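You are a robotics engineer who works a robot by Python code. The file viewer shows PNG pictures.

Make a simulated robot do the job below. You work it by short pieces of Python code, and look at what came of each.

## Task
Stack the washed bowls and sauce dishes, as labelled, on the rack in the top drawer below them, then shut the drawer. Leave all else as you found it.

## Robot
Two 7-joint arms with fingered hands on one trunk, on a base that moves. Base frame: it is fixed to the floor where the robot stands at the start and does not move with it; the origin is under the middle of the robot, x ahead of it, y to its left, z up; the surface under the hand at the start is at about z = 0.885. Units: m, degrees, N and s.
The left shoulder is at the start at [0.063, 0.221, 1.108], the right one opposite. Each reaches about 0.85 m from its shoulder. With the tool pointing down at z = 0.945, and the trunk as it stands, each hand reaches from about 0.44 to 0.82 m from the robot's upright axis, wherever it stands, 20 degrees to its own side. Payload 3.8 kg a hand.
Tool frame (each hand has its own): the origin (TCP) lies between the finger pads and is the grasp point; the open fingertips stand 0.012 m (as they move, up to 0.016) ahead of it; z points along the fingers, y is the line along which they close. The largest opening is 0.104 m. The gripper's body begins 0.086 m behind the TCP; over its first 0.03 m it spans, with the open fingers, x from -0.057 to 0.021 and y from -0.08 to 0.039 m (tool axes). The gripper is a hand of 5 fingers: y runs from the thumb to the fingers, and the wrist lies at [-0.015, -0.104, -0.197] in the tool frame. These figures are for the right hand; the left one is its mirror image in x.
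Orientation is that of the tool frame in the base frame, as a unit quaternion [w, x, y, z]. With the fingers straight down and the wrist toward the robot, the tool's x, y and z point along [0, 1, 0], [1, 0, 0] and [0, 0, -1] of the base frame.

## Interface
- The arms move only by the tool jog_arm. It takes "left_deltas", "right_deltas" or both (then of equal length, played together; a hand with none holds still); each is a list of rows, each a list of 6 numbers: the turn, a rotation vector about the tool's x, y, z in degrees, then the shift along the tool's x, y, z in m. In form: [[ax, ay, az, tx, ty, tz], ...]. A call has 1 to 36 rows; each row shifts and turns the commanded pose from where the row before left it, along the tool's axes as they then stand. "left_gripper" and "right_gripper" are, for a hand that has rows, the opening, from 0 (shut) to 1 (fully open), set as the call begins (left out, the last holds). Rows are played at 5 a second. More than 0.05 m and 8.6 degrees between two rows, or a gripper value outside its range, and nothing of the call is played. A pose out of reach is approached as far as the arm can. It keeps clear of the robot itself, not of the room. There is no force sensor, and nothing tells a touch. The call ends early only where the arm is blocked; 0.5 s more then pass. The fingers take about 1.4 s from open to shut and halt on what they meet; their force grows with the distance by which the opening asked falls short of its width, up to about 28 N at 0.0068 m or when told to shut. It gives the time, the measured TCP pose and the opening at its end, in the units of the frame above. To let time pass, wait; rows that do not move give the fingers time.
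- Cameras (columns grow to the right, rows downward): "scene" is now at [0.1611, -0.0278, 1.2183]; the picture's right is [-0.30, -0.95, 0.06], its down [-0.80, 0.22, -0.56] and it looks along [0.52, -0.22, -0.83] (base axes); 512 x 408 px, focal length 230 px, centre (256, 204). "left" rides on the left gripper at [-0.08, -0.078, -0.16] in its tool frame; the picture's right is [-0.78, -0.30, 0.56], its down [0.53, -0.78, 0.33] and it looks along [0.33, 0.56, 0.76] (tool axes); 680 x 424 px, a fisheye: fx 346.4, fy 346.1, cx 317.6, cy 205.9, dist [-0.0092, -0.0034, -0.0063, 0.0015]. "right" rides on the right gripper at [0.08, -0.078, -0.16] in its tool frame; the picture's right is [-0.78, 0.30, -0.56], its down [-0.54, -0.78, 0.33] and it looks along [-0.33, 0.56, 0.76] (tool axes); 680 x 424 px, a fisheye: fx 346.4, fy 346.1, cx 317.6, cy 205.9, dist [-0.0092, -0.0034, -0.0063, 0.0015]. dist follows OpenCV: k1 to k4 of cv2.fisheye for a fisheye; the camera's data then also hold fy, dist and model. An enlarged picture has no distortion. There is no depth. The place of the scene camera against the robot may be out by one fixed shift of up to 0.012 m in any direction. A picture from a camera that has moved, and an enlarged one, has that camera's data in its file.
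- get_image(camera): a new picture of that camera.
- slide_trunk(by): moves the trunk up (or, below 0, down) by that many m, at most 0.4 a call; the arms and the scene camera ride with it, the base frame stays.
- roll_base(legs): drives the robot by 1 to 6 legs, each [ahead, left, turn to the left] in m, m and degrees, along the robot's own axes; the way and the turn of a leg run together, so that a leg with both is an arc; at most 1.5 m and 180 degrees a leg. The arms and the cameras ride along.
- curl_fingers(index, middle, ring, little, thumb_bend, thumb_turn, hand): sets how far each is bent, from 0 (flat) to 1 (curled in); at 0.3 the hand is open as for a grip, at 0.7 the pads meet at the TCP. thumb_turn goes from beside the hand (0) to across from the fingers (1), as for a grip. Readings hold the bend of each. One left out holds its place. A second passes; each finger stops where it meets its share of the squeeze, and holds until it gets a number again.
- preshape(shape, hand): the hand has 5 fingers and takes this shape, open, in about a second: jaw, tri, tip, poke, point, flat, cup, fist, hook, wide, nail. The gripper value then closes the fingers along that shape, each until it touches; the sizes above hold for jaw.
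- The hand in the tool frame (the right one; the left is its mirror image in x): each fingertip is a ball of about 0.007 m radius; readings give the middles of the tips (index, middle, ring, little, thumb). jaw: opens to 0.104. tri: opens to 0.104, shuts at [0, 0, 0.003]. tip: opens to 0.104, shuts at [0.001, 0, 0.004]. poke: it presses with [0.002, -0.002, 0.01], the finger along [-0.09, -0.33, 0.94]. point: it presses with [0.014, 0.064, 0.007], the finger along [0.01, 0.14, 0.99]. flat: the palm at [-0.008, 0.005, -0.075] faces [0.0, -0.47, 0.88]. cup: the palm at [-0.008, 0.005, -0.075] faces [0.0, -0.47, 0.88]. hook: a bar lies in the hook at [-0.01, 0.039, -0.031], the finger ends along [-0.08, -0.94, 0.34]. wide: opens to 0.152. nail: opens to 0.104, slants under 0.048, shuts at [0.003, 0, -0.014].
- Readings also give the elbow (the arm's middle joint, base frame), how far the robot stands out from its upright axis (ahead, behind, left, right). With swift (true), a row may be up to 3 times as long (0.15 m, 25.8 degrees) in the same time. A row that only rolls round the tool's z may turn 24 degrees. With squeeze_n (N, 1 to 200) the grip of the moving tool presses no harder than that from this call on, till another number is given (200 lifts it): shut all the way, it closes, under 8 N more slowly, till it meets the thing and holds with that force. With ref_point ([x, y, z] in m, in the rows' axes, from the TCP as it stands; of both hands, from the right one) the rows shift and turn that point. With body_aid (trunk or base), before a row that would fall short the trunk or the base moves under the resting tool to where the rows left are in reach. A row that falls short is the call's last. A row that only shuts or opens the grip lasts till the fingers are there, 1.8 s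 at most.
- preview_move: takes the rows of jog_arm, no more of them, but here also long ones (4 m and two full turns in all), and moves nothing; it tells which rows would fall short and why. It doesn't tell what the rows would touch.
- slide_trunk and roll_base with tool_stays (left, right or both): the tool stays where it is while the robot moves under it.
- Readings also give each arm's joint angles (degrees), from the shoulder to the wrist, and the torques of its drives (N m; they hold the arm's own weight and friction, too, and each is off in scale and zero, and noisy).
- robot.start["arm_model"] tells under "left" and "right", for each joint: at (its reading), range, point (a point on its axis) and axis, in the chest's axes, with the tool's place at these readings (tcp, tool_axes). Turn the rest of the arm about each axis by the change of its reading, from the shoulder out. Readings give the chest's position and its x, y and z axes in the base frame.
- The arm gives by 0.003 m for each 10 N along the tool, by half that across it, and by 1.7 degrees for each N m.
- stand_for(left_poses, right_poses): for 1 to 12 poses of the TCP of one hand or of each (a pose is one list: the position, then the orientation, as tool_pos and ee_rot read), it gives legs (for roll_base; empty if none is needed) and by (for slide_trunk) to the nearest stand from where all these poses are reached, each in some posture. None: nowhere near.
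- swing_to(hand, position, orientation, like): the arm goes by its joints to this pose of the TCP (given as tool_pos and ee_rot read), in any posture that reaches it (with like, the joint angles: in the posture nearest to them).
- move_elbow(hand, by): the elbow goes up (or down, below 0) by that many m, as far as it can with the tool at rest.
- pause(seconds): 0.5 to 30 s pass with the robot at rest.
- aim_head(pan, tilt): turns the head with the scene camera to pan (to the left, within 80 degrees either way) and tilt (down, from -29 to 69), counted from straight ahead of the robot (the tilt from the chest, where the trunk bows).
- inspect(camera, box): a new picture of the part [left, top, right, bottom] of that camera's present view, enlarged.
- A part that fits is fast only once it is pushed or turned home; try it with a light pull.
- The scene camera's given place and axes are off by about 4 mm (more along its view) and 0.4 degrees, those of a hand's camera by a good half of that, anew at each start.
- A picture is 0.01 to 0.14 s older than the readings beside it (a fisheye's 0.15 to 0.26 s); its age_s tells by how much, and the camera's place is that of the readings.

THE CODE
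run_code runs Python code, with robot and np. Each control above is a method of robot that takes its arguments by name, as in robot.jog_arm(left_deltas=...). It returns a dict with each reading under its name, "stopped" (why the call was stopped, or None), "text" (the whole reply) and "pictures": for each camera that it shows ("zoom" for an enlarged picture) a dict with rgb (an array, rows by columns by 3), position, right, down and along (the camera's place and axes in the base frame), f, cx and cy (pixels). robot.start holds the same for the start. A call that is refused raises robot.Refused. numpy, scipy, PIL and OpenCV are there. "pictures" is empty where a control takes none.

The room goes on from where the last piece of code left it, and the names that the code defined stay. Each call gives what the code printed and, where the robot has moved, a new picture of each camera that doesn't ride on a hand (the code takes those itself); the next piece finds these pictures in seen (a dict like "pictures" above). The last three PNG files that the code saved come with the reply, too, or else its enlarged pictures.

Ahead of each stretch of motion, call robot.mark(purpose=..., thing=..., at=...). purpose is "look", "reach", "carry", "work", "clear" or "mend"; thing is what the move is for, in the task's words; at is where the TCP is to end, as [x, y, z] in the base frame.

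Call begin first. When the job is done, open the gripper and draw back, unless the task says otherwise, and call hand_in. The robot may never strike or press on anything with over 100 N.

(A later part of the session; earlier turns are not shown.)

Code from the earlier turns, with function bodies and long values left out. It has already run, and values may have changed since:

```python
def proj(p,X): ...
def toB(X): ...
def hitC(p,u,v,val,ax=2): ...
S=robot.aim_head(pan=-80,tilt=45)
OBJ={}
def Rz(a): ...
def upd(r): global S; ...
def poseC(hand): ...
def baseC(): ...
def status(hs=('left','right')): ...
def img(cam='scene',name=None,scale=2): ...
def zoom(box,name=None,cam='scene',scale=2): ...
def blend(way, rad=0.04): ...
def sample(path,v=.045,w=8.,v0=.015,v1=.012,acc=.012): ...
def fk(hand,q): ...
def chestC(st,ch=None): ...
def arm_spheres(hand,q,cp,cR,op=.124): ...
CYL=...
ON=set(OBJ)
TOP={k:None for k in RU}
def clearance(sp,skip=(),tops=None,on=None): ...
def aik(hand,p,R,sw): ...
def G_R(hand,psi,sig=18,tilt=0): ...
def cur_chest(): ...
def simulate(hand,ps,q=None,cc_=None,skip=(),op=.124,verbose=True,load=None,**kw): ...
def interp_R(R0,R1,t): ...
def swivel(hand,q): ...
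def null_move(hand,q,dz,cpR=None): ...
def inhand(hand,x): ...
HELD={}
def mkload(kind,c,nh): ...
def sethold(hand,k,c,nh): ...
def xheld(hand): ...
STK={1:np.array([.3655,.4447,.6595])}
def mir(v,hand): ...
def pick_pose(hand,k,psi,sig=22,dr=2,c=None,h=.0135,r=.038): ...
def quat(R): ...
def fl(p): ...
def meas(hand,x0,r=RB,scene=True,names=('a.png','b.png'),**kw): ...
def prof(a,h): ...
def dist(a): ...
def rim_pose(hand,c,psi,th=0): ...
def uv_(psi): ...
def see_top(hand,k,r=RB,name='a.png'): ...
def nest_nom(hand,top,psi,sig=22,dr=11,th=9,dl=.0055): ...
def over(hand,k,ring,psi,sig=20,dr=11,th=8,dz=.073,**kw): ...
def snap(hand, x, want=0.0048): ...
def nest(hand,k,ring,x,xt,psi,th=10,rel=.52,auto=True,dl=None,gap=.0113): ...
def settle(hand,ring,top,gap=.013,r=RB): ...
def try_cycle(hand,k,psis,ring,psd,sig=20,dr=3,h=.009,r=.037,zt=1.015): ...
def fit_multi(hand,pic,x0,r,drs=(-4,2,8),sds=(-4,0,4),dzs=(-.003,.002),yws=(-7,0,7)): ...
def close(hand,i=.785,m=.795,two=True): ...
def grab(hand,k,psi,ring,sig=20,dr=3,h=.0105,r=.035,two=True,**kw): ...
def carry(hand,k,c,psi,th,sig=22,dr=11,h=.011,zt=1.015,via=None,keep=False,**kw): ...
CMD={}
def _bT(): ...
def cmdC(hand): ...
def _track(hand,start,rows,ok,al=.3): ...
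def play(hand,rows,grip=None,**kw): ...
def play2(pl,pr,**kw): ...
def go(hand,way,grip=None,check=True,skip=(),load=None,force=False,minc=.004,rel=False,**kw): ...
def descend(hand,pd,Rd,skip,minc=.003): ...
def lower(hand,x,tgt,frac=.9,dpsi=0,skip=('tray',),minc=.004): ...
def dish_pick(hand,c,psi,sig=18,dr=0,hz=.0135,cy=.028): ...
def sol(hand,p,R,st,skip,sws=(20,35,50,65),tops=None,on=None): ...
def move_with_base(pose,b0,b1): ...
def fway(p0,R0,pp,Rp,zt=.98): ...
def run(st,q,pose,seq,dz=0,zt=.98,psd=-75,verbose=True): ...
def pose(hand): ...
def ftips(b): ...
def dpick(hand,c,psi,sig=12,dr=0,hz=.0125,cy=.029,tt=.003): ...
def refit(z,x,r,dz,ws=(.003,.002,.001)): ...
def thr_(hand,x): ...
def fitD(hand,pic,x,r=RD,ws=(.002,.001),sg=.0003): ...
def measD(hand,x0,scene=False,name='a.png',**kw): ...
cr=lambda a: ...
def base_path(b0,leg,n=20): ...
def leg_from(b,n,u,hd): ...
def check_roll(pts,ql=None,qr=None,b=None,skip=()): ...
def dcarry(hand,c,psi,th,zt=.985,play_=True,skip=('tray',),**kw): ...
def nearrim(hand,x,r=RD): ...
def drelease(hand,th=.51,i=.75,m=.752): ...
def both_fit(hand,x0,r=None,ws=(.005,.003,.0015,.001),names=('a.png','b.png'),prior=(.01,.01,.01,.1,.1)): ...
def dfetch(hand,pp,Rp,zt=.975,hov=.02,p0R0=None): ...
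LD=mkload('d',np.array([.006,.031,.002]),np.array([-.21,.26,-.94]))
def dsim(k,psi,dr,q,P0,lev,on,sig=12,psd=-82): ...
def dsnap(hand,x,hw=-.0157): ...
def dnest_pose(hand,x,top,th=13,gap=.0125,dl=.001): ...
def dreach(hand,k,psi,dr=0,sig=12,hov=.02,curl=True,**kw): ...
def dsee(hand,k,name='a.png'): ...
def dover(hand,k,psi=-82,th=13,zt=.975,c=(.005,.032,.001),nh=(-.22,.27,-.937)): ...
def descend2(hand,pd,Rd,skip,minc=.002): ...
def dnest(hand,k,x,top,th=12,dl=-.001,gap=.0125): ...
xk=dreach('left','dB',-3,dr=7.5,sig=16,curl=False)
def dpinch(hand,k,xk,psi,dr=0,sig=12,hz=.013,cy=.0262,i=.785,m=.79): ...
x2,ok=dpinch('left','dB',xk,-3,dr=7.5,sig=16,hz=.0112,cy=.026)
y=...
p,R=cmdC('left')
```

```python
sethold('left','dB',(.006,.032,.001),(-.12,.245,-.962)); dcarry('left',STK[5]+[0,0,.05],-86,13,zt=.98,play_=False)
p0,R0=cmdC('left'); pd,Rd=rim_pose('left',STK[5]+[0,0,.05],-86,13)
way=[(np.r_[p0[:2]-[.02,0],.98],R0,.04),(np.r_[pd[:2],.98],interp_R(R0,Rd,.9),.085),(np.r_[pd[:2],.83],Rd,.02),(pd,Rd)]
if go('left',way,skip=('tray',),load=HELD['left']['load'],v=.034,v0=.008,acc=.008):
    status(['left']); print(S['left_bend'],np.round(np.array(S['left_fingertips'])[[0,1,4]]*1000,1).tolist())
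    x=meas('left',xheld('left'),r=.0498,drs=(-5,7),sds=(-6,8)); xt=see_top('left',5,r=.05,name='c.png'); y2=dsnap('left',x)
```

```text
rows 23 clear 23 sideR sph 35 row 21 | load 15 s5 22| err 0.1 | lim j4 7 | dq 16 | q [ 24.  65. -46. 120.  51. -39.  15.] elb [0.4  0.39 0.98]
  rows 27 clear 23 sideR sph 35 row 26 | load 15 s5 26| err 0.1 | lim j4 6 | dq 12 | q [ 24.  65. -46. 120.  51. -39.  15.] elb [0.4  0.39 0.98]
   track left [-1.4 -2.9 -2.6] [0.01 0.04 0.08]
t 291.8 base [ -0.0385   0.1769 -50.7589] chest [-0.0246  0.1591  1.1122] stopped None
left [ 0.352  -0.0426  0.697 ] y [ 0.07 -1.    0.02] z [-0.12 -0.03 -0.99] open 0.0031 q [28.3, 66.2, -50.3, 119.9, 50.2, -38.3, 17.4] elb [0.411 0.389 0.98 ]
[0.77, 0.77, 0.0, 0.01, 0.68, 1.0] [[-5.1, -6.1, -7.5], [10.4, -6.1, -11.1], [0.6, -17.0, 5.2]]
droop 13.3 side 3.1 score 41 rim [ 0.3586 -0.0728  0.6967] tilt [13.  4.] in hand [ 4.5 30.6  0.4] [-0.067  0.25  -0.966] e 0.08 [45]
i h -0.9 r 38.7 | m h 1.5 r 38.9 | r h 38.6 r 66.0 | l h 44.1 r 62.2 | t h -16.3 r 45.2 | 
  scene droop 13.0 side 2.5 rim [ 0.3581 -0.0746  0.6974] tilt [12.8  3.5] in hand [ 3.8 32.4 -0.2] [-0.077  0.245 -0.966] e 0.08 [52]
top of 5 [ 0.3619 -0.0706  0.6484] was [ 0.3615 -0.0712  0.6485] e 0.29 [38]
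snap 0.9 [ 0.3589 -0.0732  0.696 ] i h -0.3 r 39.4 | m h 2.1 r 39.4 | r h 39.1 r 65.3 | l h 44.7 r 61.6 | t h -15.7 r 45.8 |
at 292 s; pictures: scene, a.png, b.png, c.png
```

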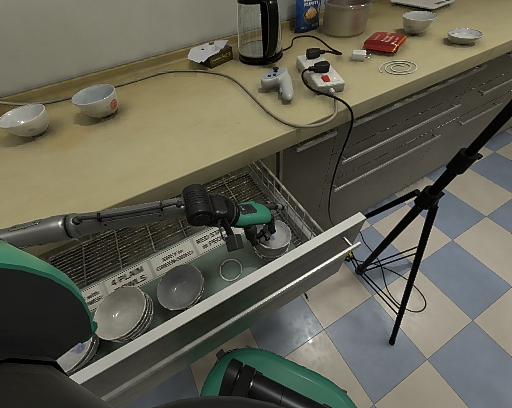

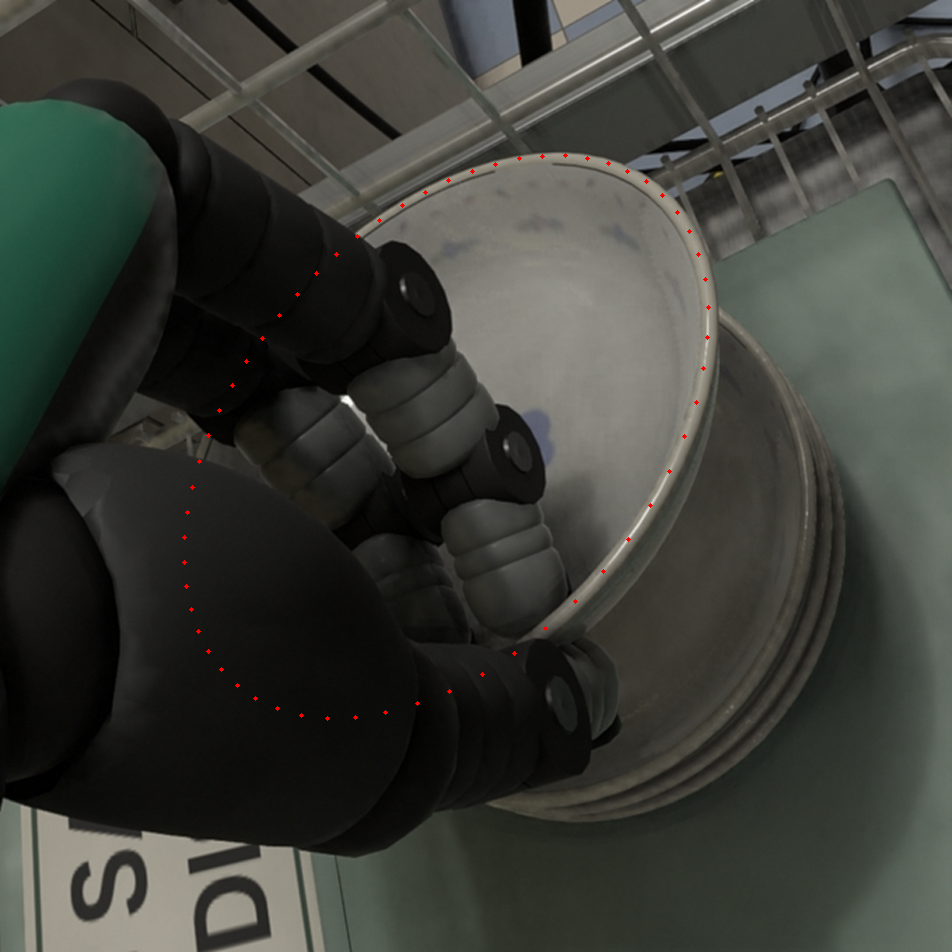

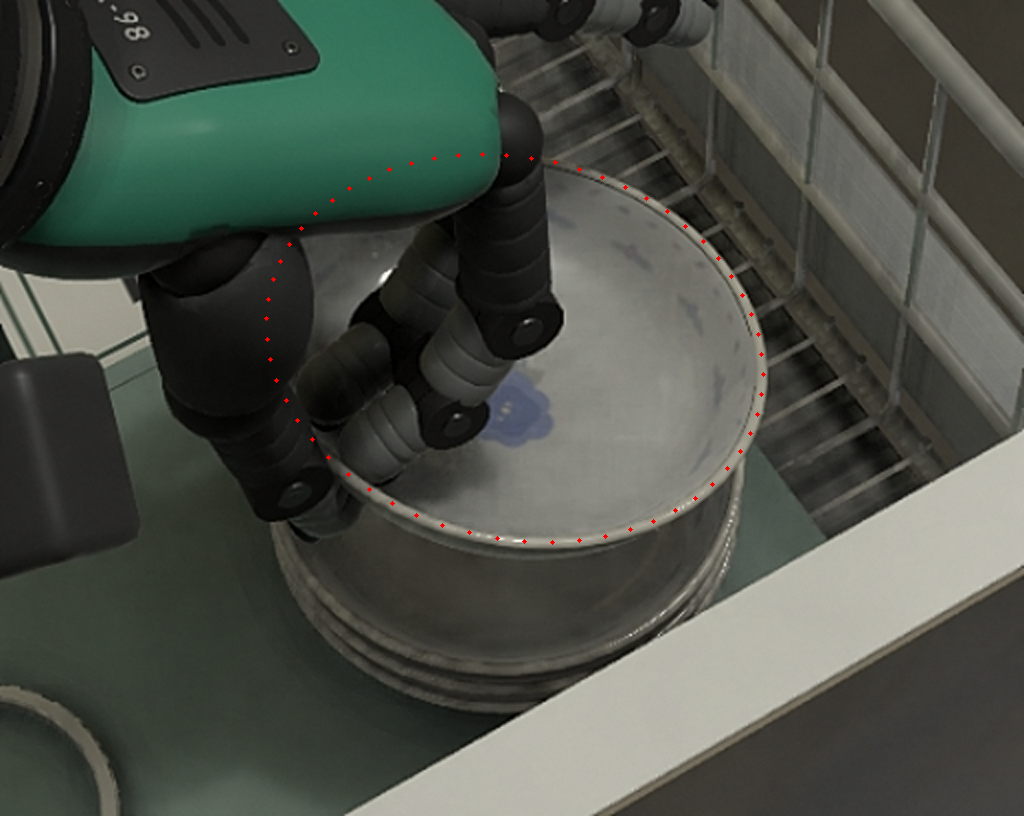

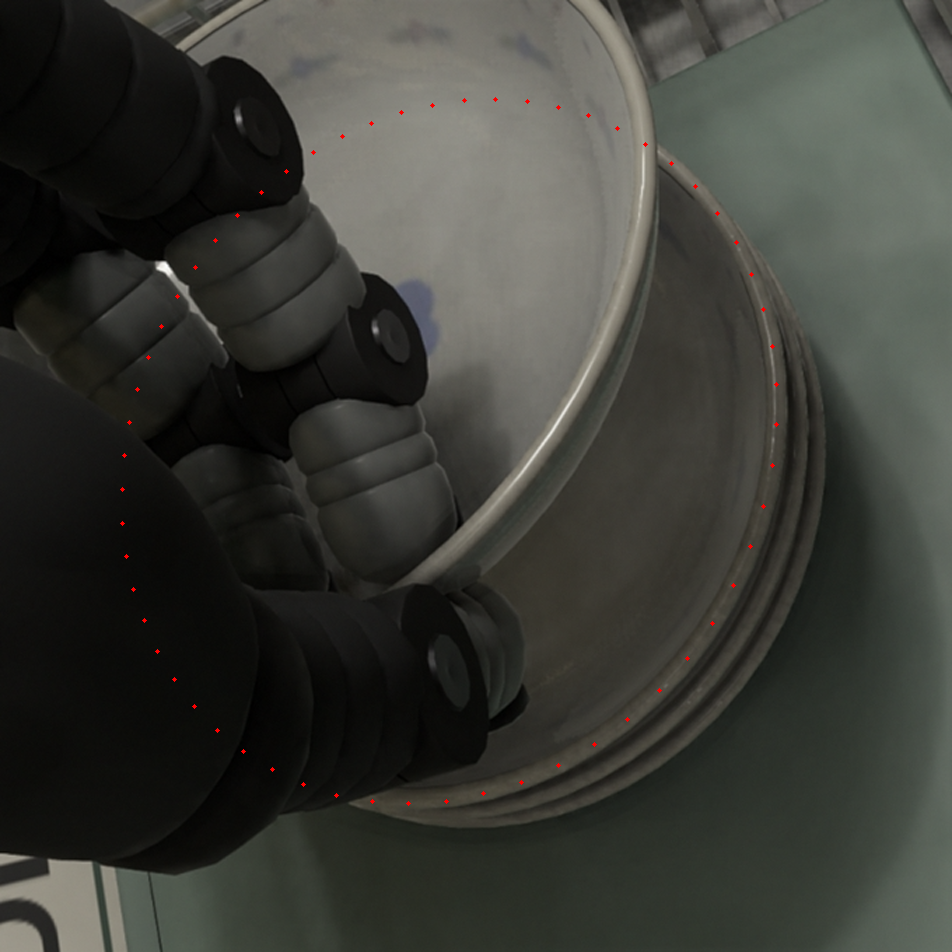

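```python
top=np.array([.3618,-.0707,.6485]); y=dnest('left','dB',(x+y2)/2,top,dl=-.0012)
```

```text
turn 2.4 rim centre above top 18.7 far rim 8.3
  rows 3 clear 23 sideR sph 35 row 0 | load 9000 None None| err 0.0 | lim j4 24 | dq 3 | q [ 26.  64. -52. 117.  45. -34.  17.] elb [0.4  0.39 0.97]
asked [ 0.3551 -0.039   0.667 ] is [ 0.353  -0.0417  0.6658] [0.77, 0.77, 0.0, 0.01, 0.68, 1.0]
NOT RELEASED
at 293 s; pictures: scene
```

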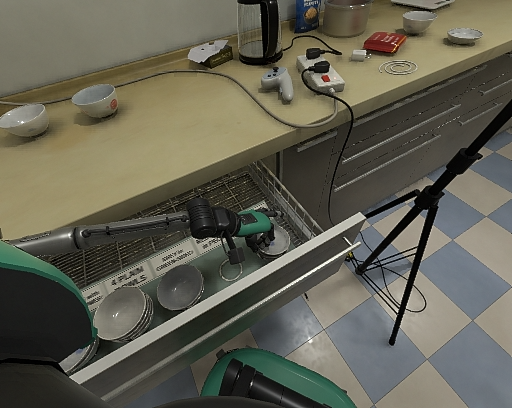

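```python
y=both_fit('left',xheld('left'),.05,ws=(.003,.0015,.001),prior=(.004,.004,.003,.1,.1),names=None)
p,R=poseC('left'); d=np.array([.3551,-.039,.6668])-p; print(d)
play('left',[[0,0,0,*(R.T@d)]]); print(poseC('left')[0])
e=poseC('left')[0]-np.array([.3551,-.039,.6668])
if np.linalg.norm(e[:2])<.003 and abs(e[2])<.002:
    drelease('left',th=.5,i=.768,m=.768); y=both_fit('left',np.r_[top[:2],top[2]+.009,0,0],.05,prior=(.006,.006,.002,.1,.1))
```

```text
hand droop 12.1 side 0.8 rim [ 0.3605 -0.0718  0.6667] tilt [12.   1.7] in hand [ 5.3 30.6 -0. ] [-0.069  0.254 -0.965] e 0.04 [44]
scene droop 13.6 side 0.4 rim [ 0.3539 -0.0688  0.6806] tilt [13.5  1.3] in hand [ -2.2  27.8 -13.5] [-0.077  0.279 -0.957] e 0.12 [54]
both droop 11.6 side 0.5 rim [ 0.3609 -0.0739  0.6638] tilt [11.5  1.4] in hand [ 5.8 32.6  3. ] [-0.075  0.245 -0.967] e 0.13 [44, 53]
i h 2.9 r 42.4 | m h 3.8 r 41.2 | r h 40.2 r 63.5 | l h 45.7 r 60.2 | t h -13.9 r 47.9 | 
[0.0021 0.0027 0.001 ]
[ 0.3558 -0.0377  0.6673]
294.8 [0.76, 0.76, 0.0, 0.01, 0.48, 1.0] [[-5.0, -6.0, -5.0], [10.0, -4.0, -7.0], [0.0, -34.0, 4.0]] [ 0.3559 -0.0379  0.6673]
hand droop 1.1 side 0.0 rim [ 0.3614 -0.0701  0.6579] tilt [1.  0.1] in hand [ 4.1 32.  10.6] [-0.086  0.064 -0.994] e 0.06 [47]
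scene droop 0.4 side 0.0 rim [ 0.3606 -0.0718  0.6582] tilt [0.4 0. ] in hand [ 3.2 33.7 10.4] [-0.086  0.052 -0.995] e 0.05 [55]
both droop -0.6 side -0.0 rim [ 0.3623 -0.0732  0.6533] tilt [-0.6 -0.1] in hand [ 5.3 34.9 15.2] [-0.087  0.035 -0.996] e 0.14 [49, 54]
i h 19.7 r 42.1 | m h 20.2 r 40.5 | r h 39.1 r 68.3 | l h 49.1 r 65.4 | t h 9.5 r 69.8 |
at 295 s; pictures: scene, a.png, b.png
```

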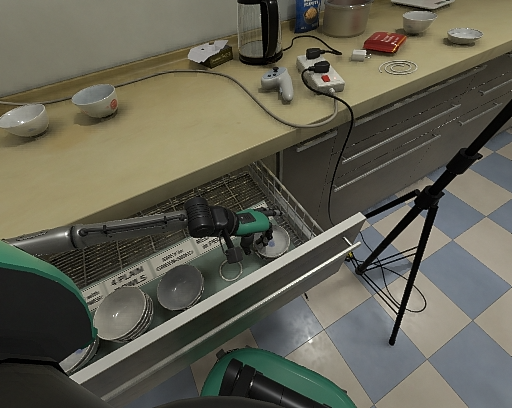

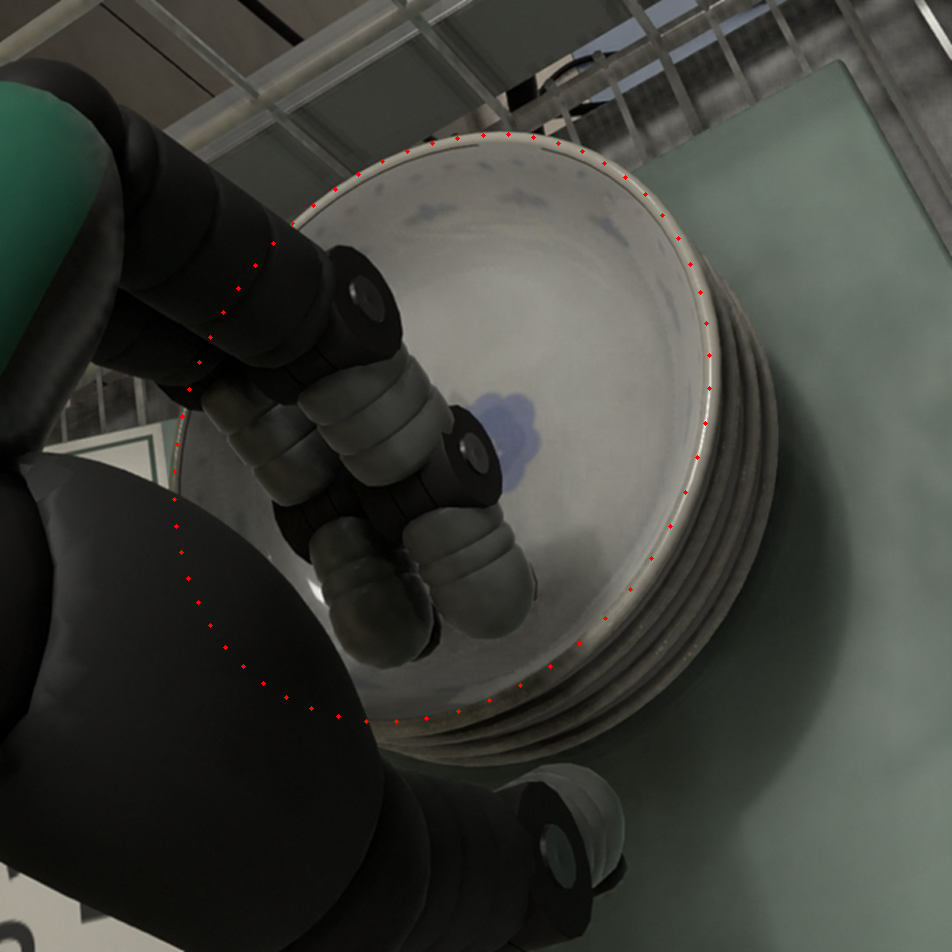

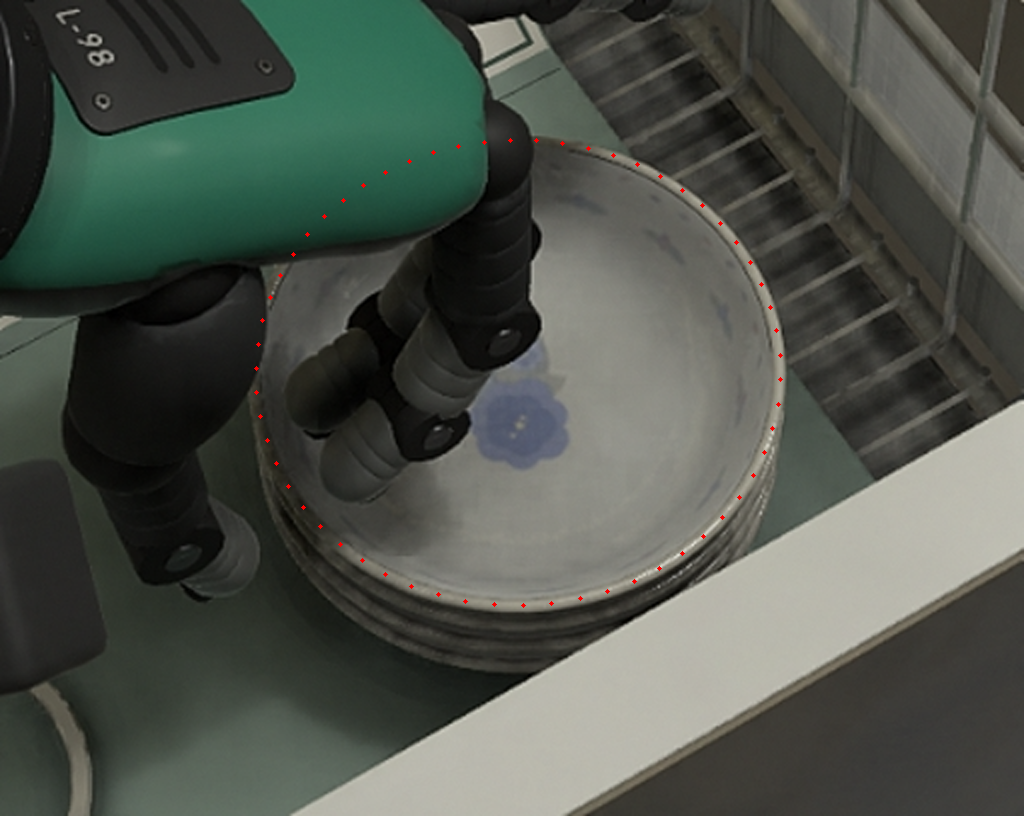

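```python
STK[5]=np.array([.361,-.071,.6575]); TOP[5]=.658
robot.mark(purpose='look',thing='way to the far bowl and sauce dish',at=fl(poseC('left')[0]))
upd(robot.aim_head(pan=-38,tilt=22)); PF=img('scene','a.png',2); PR=img('right','b.png',1.4)
for nm,X in dict(f1=(-.04,-.43,0),f2=(.51,-.49,0),f3=(.16,-.82,0),pole=(.23,-.54,1.0),dR=(.57,-.972,.91)).items(): print(nm,(proj(PF,toB(np.array([X],float)))[0]*2).round())
print(S['stands out'])
```

```text
f1 [480. 794.]
f2 [245. 740.]
f3 [425. 624.]
pole [341. 342.]
dR [259. 287.]
[0.604, 0.387, 0.551, 0.647]
at 296 s; pictures: scene, a.png, b.png
```

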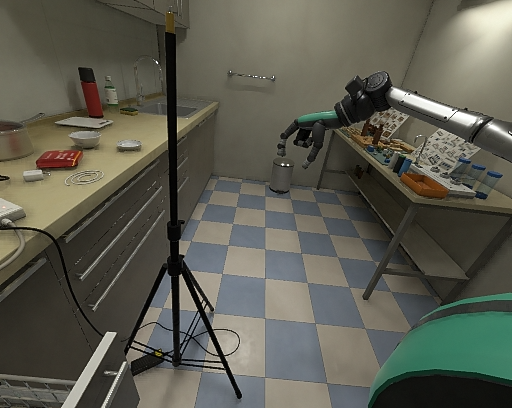

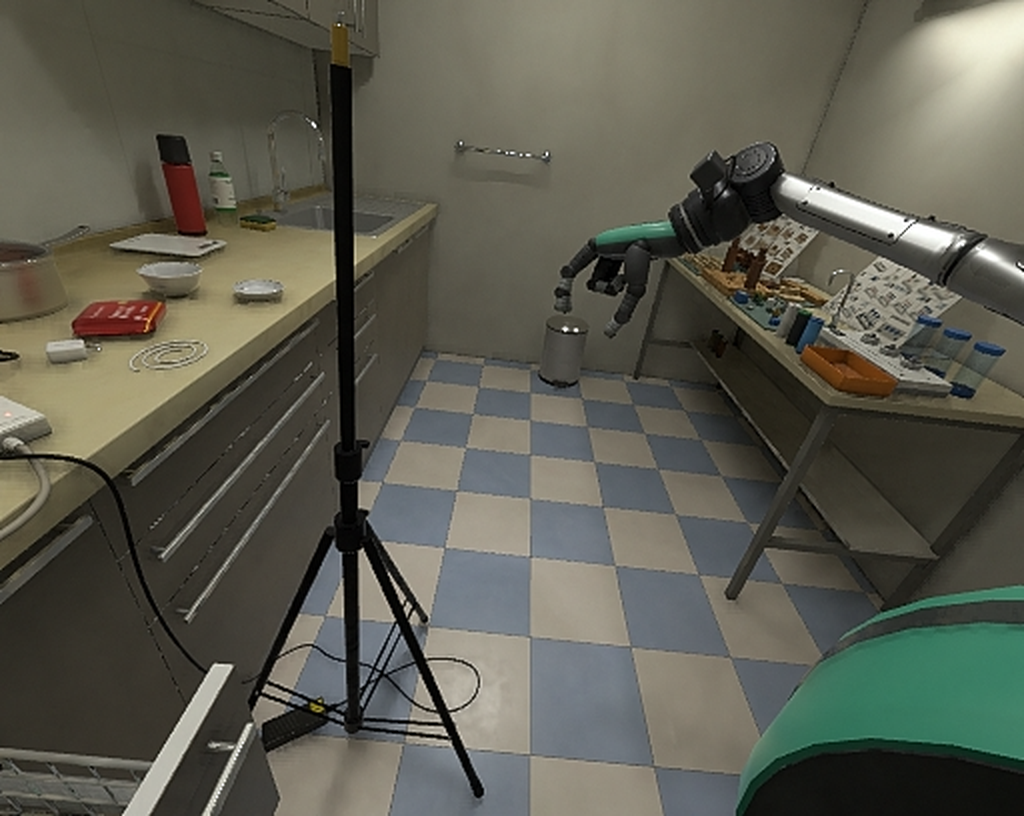

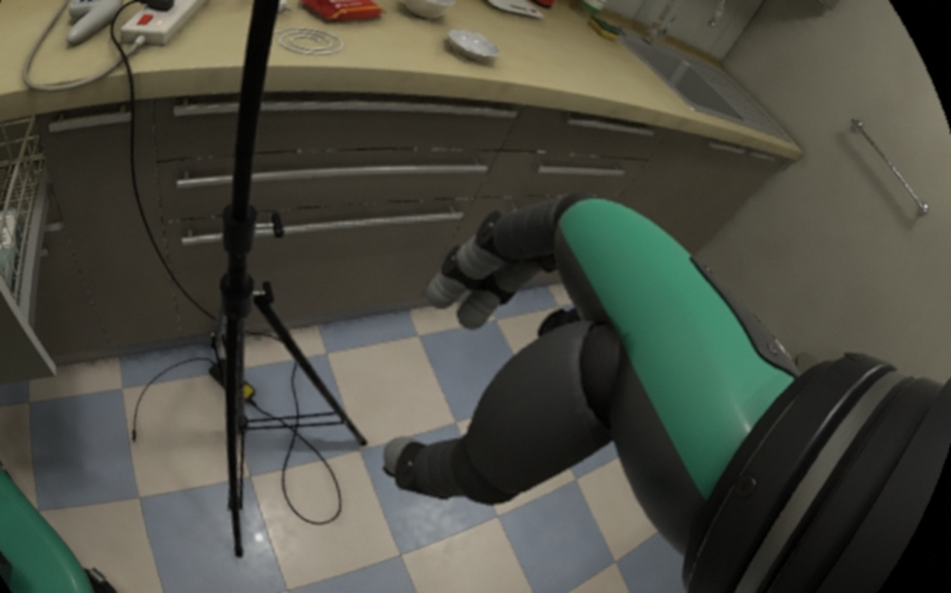

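```python
for nm,(u,v,zz) in dict(tableleg=(732,597,0),tableleg2=(637,378,0),foot1=(479,795,0),foot3=(425,622,0),loop=(480,682,0),bin=(558,385,0),wall=(500,362,0),kick=(385,432,0)).items(): print(nm,hitC(PF,u/2,v/2,zz).round(3))
tl=hitC(PF,366,298.5,0); print('table top corner',hitC(PF,414,200,tl[1],1).round(3))
for nm,(u,v) in dict(tray=(803,356),bottle=(925,320),card=(878,256)).items(): print(nm,hitC(PF,u/2,v/2,.82).round(2),hitC(PF,u/2,v/2,.95).round(2))
zoom([55,110,155,170],'a.png',scale=2); zoom([330,80,512,230],'b.png',scale=2)
print(OBJ['Rb'],OBJ['dR']); status()
```

```text
tableleg [-0.841 -1.033  0.   ]
tableleg2 [-0.847 -2.687  0.   ]
foot1 [-0.037 -0.428  0.   ]
foot3 [ 0.162 -0.827  0.   ]
loop [-0.016 -0.671  0.   ]
bin [-0.318 -2.458  0.   ]
wall [ 0.048 -2.687  0.   ]
kick [ 0.537 -1.769  0.   ]
table top corner [-0.813 -1.033  0.77 ]
tray [-0.81 -1.19  0.82] [-0.56 -0.83  0.95]
bottle [-1.59 -1.76  0.82] [-1.11 -1.23  0.95]
card [-2.48 -3.38  0.82] [-1.74 -2.37  0.95]
[ 0.7172 -0.9195  0.943   0.0539] [ 0.5697 -0.9722  0.911   0.0499]
t 296.5 base [ -0.0385   0.1769 -50.7589] chest [-0.0246  0.1591  1.1122] stopped None
left [ 0.3559 -0.0379  0.6673] y [ 0.07 -1.    0.05] z [-0.08 -0.05 -1.  ] open 0.015 q [25.0, 64.5, -51.2, 116.8, 43.6, -34.1, 18.0] elb [0.402 0.386 0.969]
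right [-0.0788 -0.5472  1.0713] y [ 0.77 -0.63  0.13] z [ 0.29  0.16 -0.94] open 0.0572 q [-3.4, 105.8, 19.0, 73.8, 136.7, -63.1, -23.1] elb [-0.356 -0.227  1.185]
at 296 s; pictures: a.png, b.png
```

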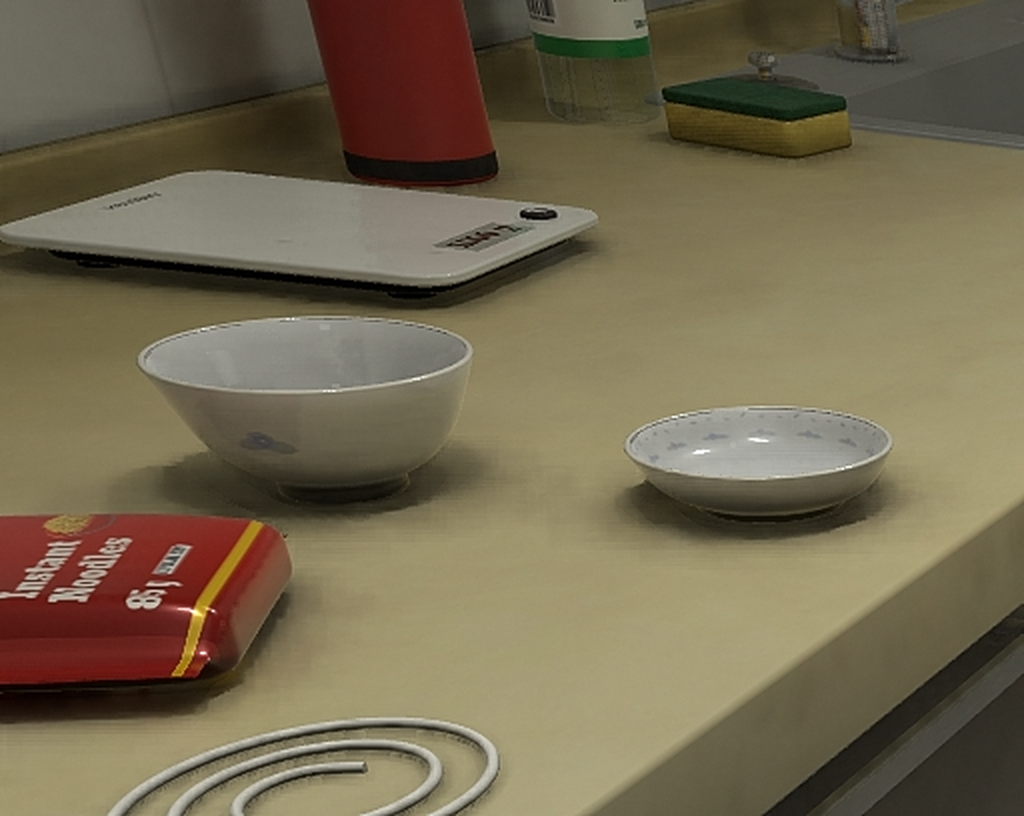

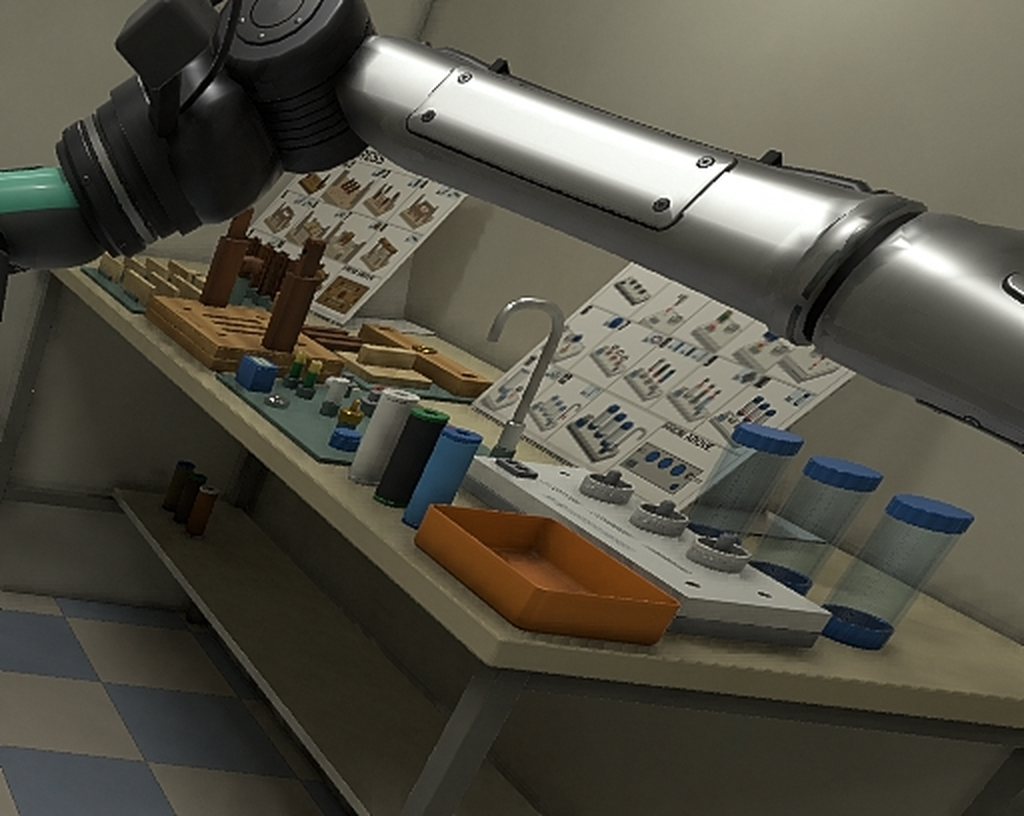

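```python
CYL['pole']=(.23,-.54,.02,1.5); CYL['scale']=(.83,-1.25,.11,.91); CYL['coil']=(.56,-.67,.06,.895)
def r2C(b,p,R): Q=Rz(b[2]); return np.r_[b[:2],0]+Q@np.array(p,float),Q@R
F=np.array([.11,-1.25,12.]); bE=baseC(); bA=np.array([-.005,.46,0.])
def cpose(hand,b,x=.43,y=.16,z=.99,psi=50,sig=12,dr=0):
    m=1 if hand=='left' else -1; return r2C(b,[x,m*y,z],G_R(hand,-m*psi,sig,dr))
def ext(hand,q,load=None):
    cp,cR=chestC(np.zeros(3)); sp=arm_spheres(hand,q,cp,cR)
    if load is not None:
        P,Rr=fk(hand,q)[:2]; sp=np.vstack([sp,np.c_[(load[:,:3]@Rr.T+P)@cR.T+cp,load[:,3]]])
    return 'ahead %.2f side %.2f back %.2f sw %.0f'%((sp[:,0]+sp[:,3]).max(),(abs(sp[:,1])+sp[:,3]).max(),(sp[:,0]-sp[:,3]).min(),swivel(hand,q))
p0,R0=cmdC('left'); pc,Rc=cpose('left',bE); print(p0,pc)
wl=[(np.r_[p0[:2],.80],R0,.02),(np.r_[p0[:2],.95],interp_R(R0,Rc,.3),.06),(pc,Rc)]
ql=simulate('left',sample(blend([(p0,R0)]+wl)),skip=('tray','s5'))[0]; print(ext('left',ql))
p0,R0=cmdC('right'); pc,Rc=cpose('right',bE,sig=20,dr=3,z=1.01); print(p0,pc)
qr=simulate('right',sample(blend([(p0,R0),(pc,Rc)])))[0]; print(ext('right',qr),swivel('right',np.array(S['right_joint angles'])))
```

```text
[ 0.3564 -0.0373  0.6675] [ 0.3574 -0.0549  0.99  ]
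  rows 11 clear 26 sideR sph 35 row 0 | load 9000 None None| err 0.1 | lim j4 9 | dq 9 | q [ 61.  64. -32. 121.  97. -80.   4.] elb [0.45 0.33 1.03]
ahead 0.53 side 0.53 back 0.05 sw 66
[-0.0788 -0.5472  1.0713] [ 0.1096 -0.2573  1.01  ]
  rows 12 clear 125 pole sph 35 row 5 | load 9000 None None| err 0.1 | lim j5 19 | dq 7 | q [-13. 116.  29. 118. 145. -47. -20.] elb [-0.32 -0.24  1.22]
ahead 0.54 side 0.53 back 0.04 sw 111 96.51849277763297
at 296 s; pictures: none, as the robot has not moved
```

```python
OBJ['Rb'][2:]=[.941,.0545]; OBJ['dR'][2]=.912
ccF=chestC(F); LB=lambda hand:mkload('b',mir(np.array([.005,.034,-.008]),hand),mir(np.array([-.33,.22,-.92]),hand))
P0=cpose('left',F); print(P0[0])
for psi in (-50,-35,-20):
    pp,Rp=dpick('left',OBJ['dR'],psi,12,0,.013,.0262,.002)
    print('L',psi,end=''); q=simulate('left',sample(blend([P0]+dfetch('left',pp,Rp,hov=0,p0R0=P0))),q=ql,cc_=ccF,skip=('dR',))[0]
    print('   back',end=''); q2=simulate('left',sample(blend([(pp,Rp),(np.r_[pp[:2],.99],Rp,.04),P0]))[2:],q=q,cc_=ccF,skip=('dR',),load=LD)[0]; print('      ',ext('left',q2,LD))
P0=cpose('right',F,sig=20,dr=3,z=1.01); print(P0[0])
for dz in (0,-.17):
  q0=null_move('right',qr,dz,chestC(bE)) if dz else qr; print(dz,q0.round(),swivel('right',q0))
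  for psi in (30,45,60):
    pp,Rp=pick_pose('right','Rb',psi,20,3,h=.0105,r=.035)
    print('R',psi,end=''); q=simulate('right',sample(blend([P0,(np.r_[pp[:2],1.01],Rp,.035),(pp,Rp)])),q=q0,cc_=ccF,skip=('Rb',),on=set(ON)-{'dR'})[0]
    print('   back',end=''); q2=simulate('right',sample(blend([(pp,Rp),(np.r_[pp[:2],1.02],Rp,.04),P0]))[2:],q=q,cc_=ccF,skip=('Rb',),load=LB('right'),on=set(ON)-{'dR'})[0]; print('      ',ext('right',q2,LB('right')))
```

```text
[ 0.4973 -1.0041  0.99  ]
L -50  rows 7 clear 3 counter sph 28 row 6 | load 9000 None None| err 0.1 | lim j4 23 | dq 9 | q [ 57.  56. -37. 101.  97. -80. -26.] elb [ 0.22 -0.76  1.  ]
   back  rows 5 clear 40 Rb sph 38 row 0 | load 30 counter 0| err 0.0 | lim j4 22 | dq 8 | q [ 61.  64. -32. 122.  97. -79.   4.] elb [ 0.19 -0.74  1.04]
       ahead 0.53 side 0.53 back 0.05 sw 66
L -35  rows 7 clear 3 counter sph 28 row 6 | load 9000 None None| err 0.1 | lim j4 23 | dq 5 | q [ 53.  62. -36. 110.  91. -70.  -8.] elb [ 0.19 -0.75  1.01]
   back  rows 5 clear 33 Rb sph 38 row 0 | load 28 counter 0| err 0.1 | lim j4 22 | dq 8 | q [ 61.  64. -32. 122.  97. -79.   4.] elb [ 0.19 -0.74  1.04]
       ahead 0.53 side 0.53 back 0.05 sw 66
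L -20  rows 7 clear 3 counter sph 28 row 6 | load 9000 None None| err 0.1 | lim j4 23 | dq 4 | q [ 51.  67. -37. 119.  81. -64.  13.] elb [ 0.17 -0.74  1.02]
   back  rows 5 clear 35 Rb sph 35 row 0 | load 36 counter 0| err 0.1 | lim j4 22 | dq 11 | q [ 61.  64. -32. 122.  97. -79.   4.] elb [ 0.19 -0.74  1.04]
       ahead 0.53 side 0.53 back 0.05 sw 66
[ 0.5639 -1.3171  1.01  ]
0 [-13. 116.  29. 118. 145. -47. -20.] 110.79362010621281
R 30  rows 14 clear 60 counter sph 28 row 13 | load 9000 None None| err 180.4 | lim j2 1 | dq 26 | q [-58. 146.  69. 105.  77. -38.  71.] elb [ 0.49 -1.54  1.19]
   back  rows 13 clear 95 counter sph 28 row 0 | load 40 counter 0| err 171.8 | lim j2 1 | dq 8 | q [-62. 104.  84. 118. 122. -60.  -5.] elb [ 0.37 -1.7   1.14]
       ahead 0.53 side 0.55 back 0.04 sw 89
R 45  rows 14 clear 56 counter sph 28 row 13 | load 9000 None None| err 171.7 | lim j2 0 | dq 25 | q [-59. 147.  69. 100.  97. -33.  40.] elb [ 0.49 -1.53  1.19]
   back  rows 12 clear 96 counter sph 28 row 0 | load 46 counter 0| err 162.1 | lim j2 0 | dq 8 | q [-59. 104.  81. 118. 123. -60.  -5.] elb [ 0.37 -1.7   1.14]
       ahead 0.53 side 0.55 back 0.04 sw 90
R 60  rows 14 clear 53 counter sph 28 row 13 | load 9000 None None| err 177.8 | lim j2 0 | dq 21 | q [-62. 147.  70.  94. 119. -36.   7.] elb [ 0.49 -1.53  1.18]
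   back  rows 12 clear 92 counter sph 28 row 0 | load 45 counter 0| err 169.7 | lim j2 0 | dq 9 | q [-62. 104.  84. 118. 122. -60.  -5.] elb [ 0.37 -1.7   1.14]
       ahead 0.53 side 0.55 back 0.04 sw 89
-0.17 [-71. 104.  94. 118. 120. -62.  -3.] 86.14817285862019
R 30  rows 14 clear 53 counter sph 28 row 13 | load 9000 None None| err 177.7 | lim j1 -5 | dq 9 | q [-62. 146.  73. 104.  74. -41.  70.] elb [ 0.49 -1.54  1.18]
   back  rows 13 clear 89 counter sph 28 row 0 | load 40 counter 0| err 171.0 | lim j1 0 | dq 8 | q [-66. 104.  89. 118. 121. -61.  -4.] elb [ 0.37 -1.7   1.13]
       ahead 0.53 side 0.55 back 0.04 sw 88
R 45  rows 14 clear 48 counter sph 28 row 13 | load 9000 None None| err 167.9 | lim j1 -5 | dq 8 | q [-65. 146.  74.  99.  93. -36.  40.] elb [ 0.49 -1.54  1.16]
   back  rows 12 clear 88 counter sph 28 row 0 | load 46 counter 0| err 160.9 | lim j1 0 | dq 8 | q [-66. 104.  89. 118. 121. -61.  -4.] elb [ 0.37 -1.7   1.13]
       ahead 0.53 side 0.55 back 0.04 sw 88
R 60  rows 14 clear 48 counter sph 28 row 13 | load 9000 None None| err 188.5 | lim j1 -5 | dq 8 | q [-66. 144.  75.  97. 114. -38.  10.] elb [ 0.49 -1.55  1.16]
   back  rows 12 clear 86 counter sph 28 row 0 | load 45 counter 0| err 182.5 | lim j1 0 | dq 9 | q [-64. 104.  87. 118. 122. -60.  -4.] elb [ 0.37 -1.7   1.13]
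       ahead 0.53 side 0.55 back 0.04 sw 88
at 296 s; pictures: none, as the robot has not moved
```

```python
cp,cR=cur_chest(); pc,Rc=cpose('right',bE,sig=20,dr=3,z=1.01)
for sw in (45,55,65):
    print(sw,[q.round() for q in aik('right',cR.T@(pc-cp),cR.T@Rc,sw)])
qr=[q for q in aik('right',cR.T@(pc-cp),cR.T@Rc,60) if q[5]<0 and q[0]>0][0]; print(qr.round(),ext('right',qr))
q0=np.array(S['right_joint angles'],float)
for t in np.linspace(0,1,7):
    q=q0+(qr-q0)*t; P=cp+cR@fk('right',q)[0]; print(P.round(3),clearance(arm_spheres('right',q,cp,cR)))
P0=cpose('right',F,sig=20,dr=3,z=1.01); ccA=chestC(bA)
for psi in (30,45,60):
    pp,Rp=pick_pose('right','Rb',psi,20,3,h=.0105,r=.035)
    print('R',psi,end=''); q=simulate('right',sample(blend([P0,(np.r_[pp[:2],1.01],Rp,.035),(pp,Rp)])),q=qr,cc_=ccF,skip=('Rb',),on=set(ON)-{'dR'})[0]
    print('   back',end=''); q2=simulate('right',sample(blend([(pp,Rp),(np.r_[pp[:2],1.02],Rp,.04),P0]))[2:],q=q,cc_=ccF,skip=('Rb',),load=LB('right'),on=set(ON)-{'dR'})[0]; print('      ',ext('right',q2,LB('right')))
for u0 in (.46,.52,.58):
  bb=np.array([-.005,u0,0]); P1=cpose('right',bb,sig=20,dr=3,z=1.01)
  for psi in (63,72):
    pd,Rd=nest_nom('right',STK[1],psi,20,13,10,.004); Rd=Rd
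    print('place',u0,psi,end=''); simulate('right',sample(blend([P1,(np.r_[pd[:2],1.01],interp_R(P1[1],Rd,.9),.085),(np.r_[pd[:2],.83],Rd,.02),(pd,Rd)]),v=.04),q=q2,cc_=chestC(bb),skip=('tray','s1'),load=LB('right'))
```

```text
45 [array([ 50.,  48., -12., 118.,  94., -94.,   6.])]
55 [array([ 54.,  56., -19., 118.,  99., -86.,   5.])]
65 [array([ 61.,  65., -30., 118., 106., -78.,   4.])]
[ 57.  61. -24. 118. 102. -82.   5.] ahead 0.54 side 0.53 back 0.05 sw 60
[-0.08  -0.547  1.069] (np.float64(0.251114911026181), 'pole', np.int64(35))
[-0.079 -0.511  1.036] (np.float64(0.23658515135231092), 'pole', np.int64(35))
[-0.056 -0.47   1.008] (np.float64(0.2010867207551731), 'pole', np.int64(35))
[-0.019 -0.424  0.991] (np.float64(0.15699090236702246), 'pole', np.int64(35))
[ 0.027 -0.373  0.987] (np.float64(0.13064774488175884), 'pole', np.int64(35))
[ 0.072 -0.317  0.995] (np.float64(0.1475633286879082), 'pole', np.int64(38))
[ 0.11  -0.258  1.01 ] (np.float64(0.19575420758902567), 'pole', np.int64(38))
R 30  rows 14 clear 26 counter sph 28 row 13 | load 9000 None None| err 0.1 | lim j2 17 | dq 12 | q [ 83.  -5. -62.  58.  48. -61.  45.] elb [ 0.48 -1.34  1.04]
   back  rows 13 clear 60 counter sph 3 row 7 | load 40 counter 0| err 0.1 | lim j2 17 | dq 12 | q [ 56.  61. -24. 118. 102. -81.   4.] elb [ 0.39 -1.67  1.02]
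       ahead 0.53 side 0.53 back 0.05 sw 61
R 45  rows 14 clear 26 counter sph 28 row 13 | load 9000 None None| err 0.1 | lim j2 16 | dq 14 | q [ 84.  -6. -58.  49.  63. -59.  19.] elb [ 0.48 -1.34  1.04]
   back  rows 12 clear 60 counter sph 3 row 7 | load 46 counter 0| err 0.1 | lim j2 16 | dq 13 | q [ 56.  61. -24. 118. 102. -81.   4.] elb [ 0.39 -1.67  1.02]
       ahead 0.53 side 0.53 back 0.05 sw 60
R 60  rows 14 clear 26 counter sph 28 row 13 | load 9000 None None| err 0.1 | lim j2 8 | dq 20 | q [ 90. -14. -52.  27.  77. -63. -12.] elb [ 0.47 -1.3   1.08]
   back  rows 12 clear 57 pot sph 35 row 0 | load 45 counter 0| err 0.1 | lim j2 9 | dq 22 | q [ 56.  61. -24. 118. 103. -81.   4.] elb [ 0.39 -1.67  1.02]
       ahead 0.53 side 0.53 back 0.05 sw 61
place 0.46 63  rows 14 clear 7 s2 sph 27 row 13 | load 16 s2 13| err 0.1 | lim j4 12 | dq 5 | q [ 30.  47. -53. 112.  74. -52. -17.] elb [0.15 0.04 0.91]
place 0.46 72  rows 14 clear -2 s2 sph 27 row 13 | load 17 s2 13| err 0.1 | lim j4 17 | dq 5 | q [ 33.  44. -52. 107.  80. -59. -28.] elb [0.16 0.05 0.91]
place 0.52 63  rows 13 clear 7 s2 sph 27 row 12 | load 16 s2 12| err 0.1 | lim j4 11 | dq 6 | q [ 22.  54. -43. 113.  82. -53. -27.] elb [0.12 0.07 0.93]
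place 0.52 72  rows 13 clear -2 s2 sph 27 row 12 | load 17 s2 12| err 0.1 | lim j4 17 | dq 5 | q [ 26.  50. -43. 108.  86. -62. -37.] elb [0.13 0.09 0.92]
place 0.58 63  rows 13 clear 7 s2 sph 27 row 12 | load 16 s2 12| err 0.1 | lim j4 13 | dq 9 | q [ 14.  59. -32. 111.  91. -56. -38.] elb [0.09 0.12 0.95]
place 0.58 72  rows 13 clear -2 s2 sph 27 row 12 | load 17 s2 12| err 0.1 | lim j4 18 | dq 7 | q [ 20.  56. -35. 106.  93. -64. -46.] elb [0.11 0.13 0.94]
at 296 s; pictures: none, as the robot has not moved
```

```python
for u0 in (.46,.54):
  bb=np.array([-.005,u0,0]); P1=cpose('right',bb,sig=20,dr=3,z=1.01)
  for sig in (17,23):
   for psi in (45,52,58):
    pd,Rd=nest_nom('right',STK[1],psi,sig,13,10,.004)
    print('place',u0,sig,psi,end=''); simulate('right',sample(blend([P1,(np.r_[pd[:2],1.01],interp_R(P1[1],Rd,.9),.085),(np.r_[pd[:2],.83],Rd,.02),(pd,Rd)]),v=.04),q=q2,cc_=chestC(bb),skip=('tray','s1'),load=LB('right'))
```

```text
place 0.46 17 45  rows 14 clear 25 panel sph 17 row 13 | load 19 s2 13| err 0.1 | lim j4 1 | dq 9 | q [ 28.  52. -59. 122.  46. -41.  19.] elb [0.13 0.02 0.92]
place 0.46 17 52  rows 14 clear 20 s2 sph 27 row 13 | load 17 s2 13| err 0.1 | lim j4 5 | dq 7 | q [ 29.  51. -57. 120.  57. -44.   4.] elb [0.14 0.03 0.92]
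place 0.46 17 58  rows 14 clear 13 s2 sph 27 row 13 | load 16 s2 13| err 0.1 | lim j4 8 | dq 5 | q [ 30.  50. -55. 117.  65. -47.  -7.] elb [0.14 0.03 0.92]
place 0.46 23 45  rows 14 clear 21 panel sph 8 row 13 | load 18 s2 13| err 0.1 | lim j4 4 | dq 8 | q [ 27.  52. -56. 119.  57. -40.  11.] elb [0.13 0.02 0.92]
place 0.46 23 52  rows 14 clear 18 s2 sph 26 row 13 | load 16 s2 13| err 0.1 | lim j4 7 | dq 6 | q [ 28.  50. -54. 116.  67. -45.  -2.] elb [0.14 0.03 0.92]
place 0.46 23 58  rows 14 clear 12 s2 sph 27 row 13 | load 15 s2 13| err 0.1 | lim j4 11 | dq 5 | q [ 29.  48. -53. 113.  74. -49. -12.] elb [0.14 0.04 0.91]
place 0.54 17 45  rows 13 clear 25 panel sph 17 row 12 | load 19 s2 12| err 0.1 | lim j4 0 | dq 8 | q [ 14.  63. -43. 123.  63. -37.   0.] elb [0.09 0.07 0.96]
place 0.54 17 52  rows 13 clear 20 s2 sph 27 row 12 | load 17 s2 12| err 0.1 | lim j4 4 | dq 7 | q [ 15.  61. -41. 120.  73. -42. -13.] elb [0.09 0.07 0.95]
place 0.54 17 58  rows 13 clear 13 s2 sph 27 row 12 | load 16 s2 12| err 0.1 | lim j4 7 | dq 7 | q [ 17.  59. -40. 117.  79. -47. -23.] elb [0.1  0.08 0.94]
place 0.54 23 45  rows 13 clear 23 s2 sph 26 row 12 | load 18 s2 12| err 0.1 | lim j4 3 | dq 9 | q [ 13.  61. -40. 119.  75. -39.  -8.] elb [0.09 0.07 0.95]
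place 0.54 23 52  rows 13 clear 18 s2 sph 26 row 12 | load 16 s2 12| err 0.1 | lim j4 7 | dq 8 | q [ 15.  59. -39. 116.  82. -46. -19.] elb [0.1  0.08 0.94]
place 0.54 23 58  rows 13 clear 12 s2 sph 27 row 12 | load 15 s2 12| err 0.1 | lim j4 11 | dq 7 | q [ 18.  56. -39. 113.  86. -52. -26.] elb [0.1  0.09 0.94]
at 296 s; pictures: none, as the robot has not moved
```

```python
p0,R0=cmdC('left'); pc,Rc=cpose('left',bE)
robot.mark(purpose='clear',thing='sauce dish',at=fl(pc))
go('left',[(np.r_[p0[:2],.80],R0,.02),(np.r_[p0[:2],.95],interp_R(R0,Rc,.3),.06),(pc,Rc)],skip=('tray','s5'),v0=.01)
pc,Rc=cpose('right',bE,sig=20,dr=3,z=1.01)
print(quat(poseC('right')[1]),S['right_ee_rot'])
robot.mark(purpose='reach',thing='bowl with blue flower',at=fl(pick_pose('right','Rb',45,20,3)[0]))
status()
```

```text
rows 11 clear 26 sideR sph 35 row 0 | load 9000 None None| err 0.1 | lim j4 9 | dq 9 | q [ 61.  64. -32. 121.  97. -80.   4.] elb [0.45 0.33 1.03]
   track left [ 1.8 -0.2 -1. ] [ 0.1   0.21 -0.09]
[0.01300349841167241, 0.9312505400974628, 0.32408719118322016, 0.16604467202597084] [0.013, 0.931, 0.324, 0.166]
t 299.0 base [ -0.0385   0.1769 -50.7589] chest [-0.0253  0.1594  1.1169] stopped None
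left [ 0.3592 -0.0551  0.989 ] y [-0.19 -0.98 -0.  ] z [-0.21  0.04 -0.98] open 0.015 q [60.1, 63.7, -31.7, 121.3, 97.0, -79.2, 3.3] elb [0.447 0.337 1.037]
right [-0.0788 -0.5473  1.0712] y [ 0.77 -0.63  0.13] z [ 0.29  0.16 -0.94] open 0.0572 q [-4.2, 105.8, 19.0, 73.8, 137.0, -62.5, -23.5] elb [-0.356 -0.228  1.191]
at 299 s; pictures: scene
```

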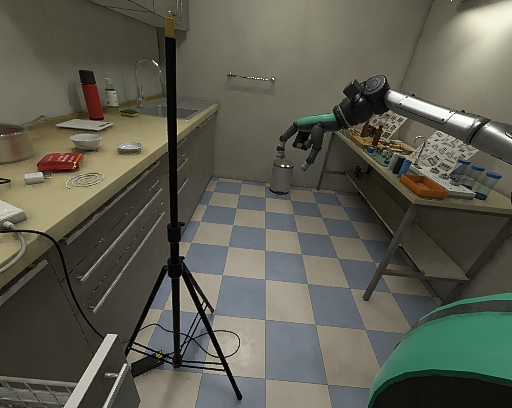

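```python
upd(robot.swing_to(hand='right',position=fl(pc),orientation=quat(Rc),like=[float(a) for a in qr])); CMD.pop('right',None); status(); print(S['stands out'])
FLOOR=dict(foot1=(-.037,-.428),foot3=(.162,-.827),loop1=(-.016,-.671),loop2=(.07,-.73),loop3=(.03,-.6),tleg=(-.83,-1.033),tleg2=(-.83,-1.4),tleg3=(-.83,-.1),cab=(.48,-1.2),cab2=(.48,-1.0),cab3=(.48,-1.45))
def floor_check(pts,b=None):
    b=baseC() if b is None else np.array(b,float)
    for pt in pts:
        w={}
        for bb in base_path(b,leg_from(b,*pt),40):
            for k,X in FLOOR.items():
                d=Rz(-bb[2])[:2,:2]@(np.array(X)-bb[:2]); dd=np.array([max(d[0]-.24,-.35-d[0]),abs(d[1])-.29]); w[k]=min(w.get(k,9),np.linalg.norm(np.maximum(dd,0))+min(dd.max(),0))
        print(pt,{k:round(float(v),2) for k,v in w.items() if v<.2}); b=np.array(pt,float)
route=[(-.405,-.05,0),(-.395,-1.13,0),tuple(F)]
floor_check(route); legs=check_roll(route)
```

```text
t 301.6 base [ -0.0385   0.1769 -50.7589] chest [-0.025   0.1585  1.1152] stopped None
left [ 0.3597 -0.0554  0.989 ] y [-0.19 -0.98  0.  ] z [-0.21  0.04 -0.98] open 0.015 q [61.4, 64.5, -33.0, 121.2, 97.6, -78.5, 3.3] elb [0.449 0.333 1.04 ]
right [ 0.1093 -0.2566  1.0113] y [ 1.   -0.03  0.05] z [ 0.06  0.34 -0.94] open 0.0572 q [58.6, 63.2, -27.8, 118.0, 103.9, -78.9, 4.3] elb [-0.287 -0.268  1.03 ]
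[0.537, 0.387, 0.556, 0.555]
(-0.405, -0.05, 0) {'foot1': 0.16, 'tleg3': 0.07}
(-0.395, -1.13, 0) {'foot1': 0.12, 'loop1': 0.14, 'loop3': 0.19, 'tleg': 0.08, 'tleg2': 0.08, 'tleg3': 0.07}
(np.float64(0.11), np.float64(-1.25), np.float64(12.0)) {'foot3': 0.08, 'loop1': 0.2, 'loop2': 0.16, 'tleg': 0.08, 'tleg2': 0.08, 'cab': 0.13, 'cab2': 0.17, 'cab3': 0.08}
[-0.242 -0.374 50.759] drawer margin -0 {'left': (89, 'counter', np.int64(4)), 'right': (195, 'pole', np.int64(38))}
[ 0.01 -1.08  0.  ] drawer margin 396 {'left': (75, 'pole', np.int64(38)), 'right': (77, 'pole', np.int64(38))}
[ 0.491 -0.172 12.   ] drawer margin 9000 {'left': (73, 'dR', np.int64(32)), 'right': (103, 'counter', np.int64(3))}
at 302 s; pictures: scene
```

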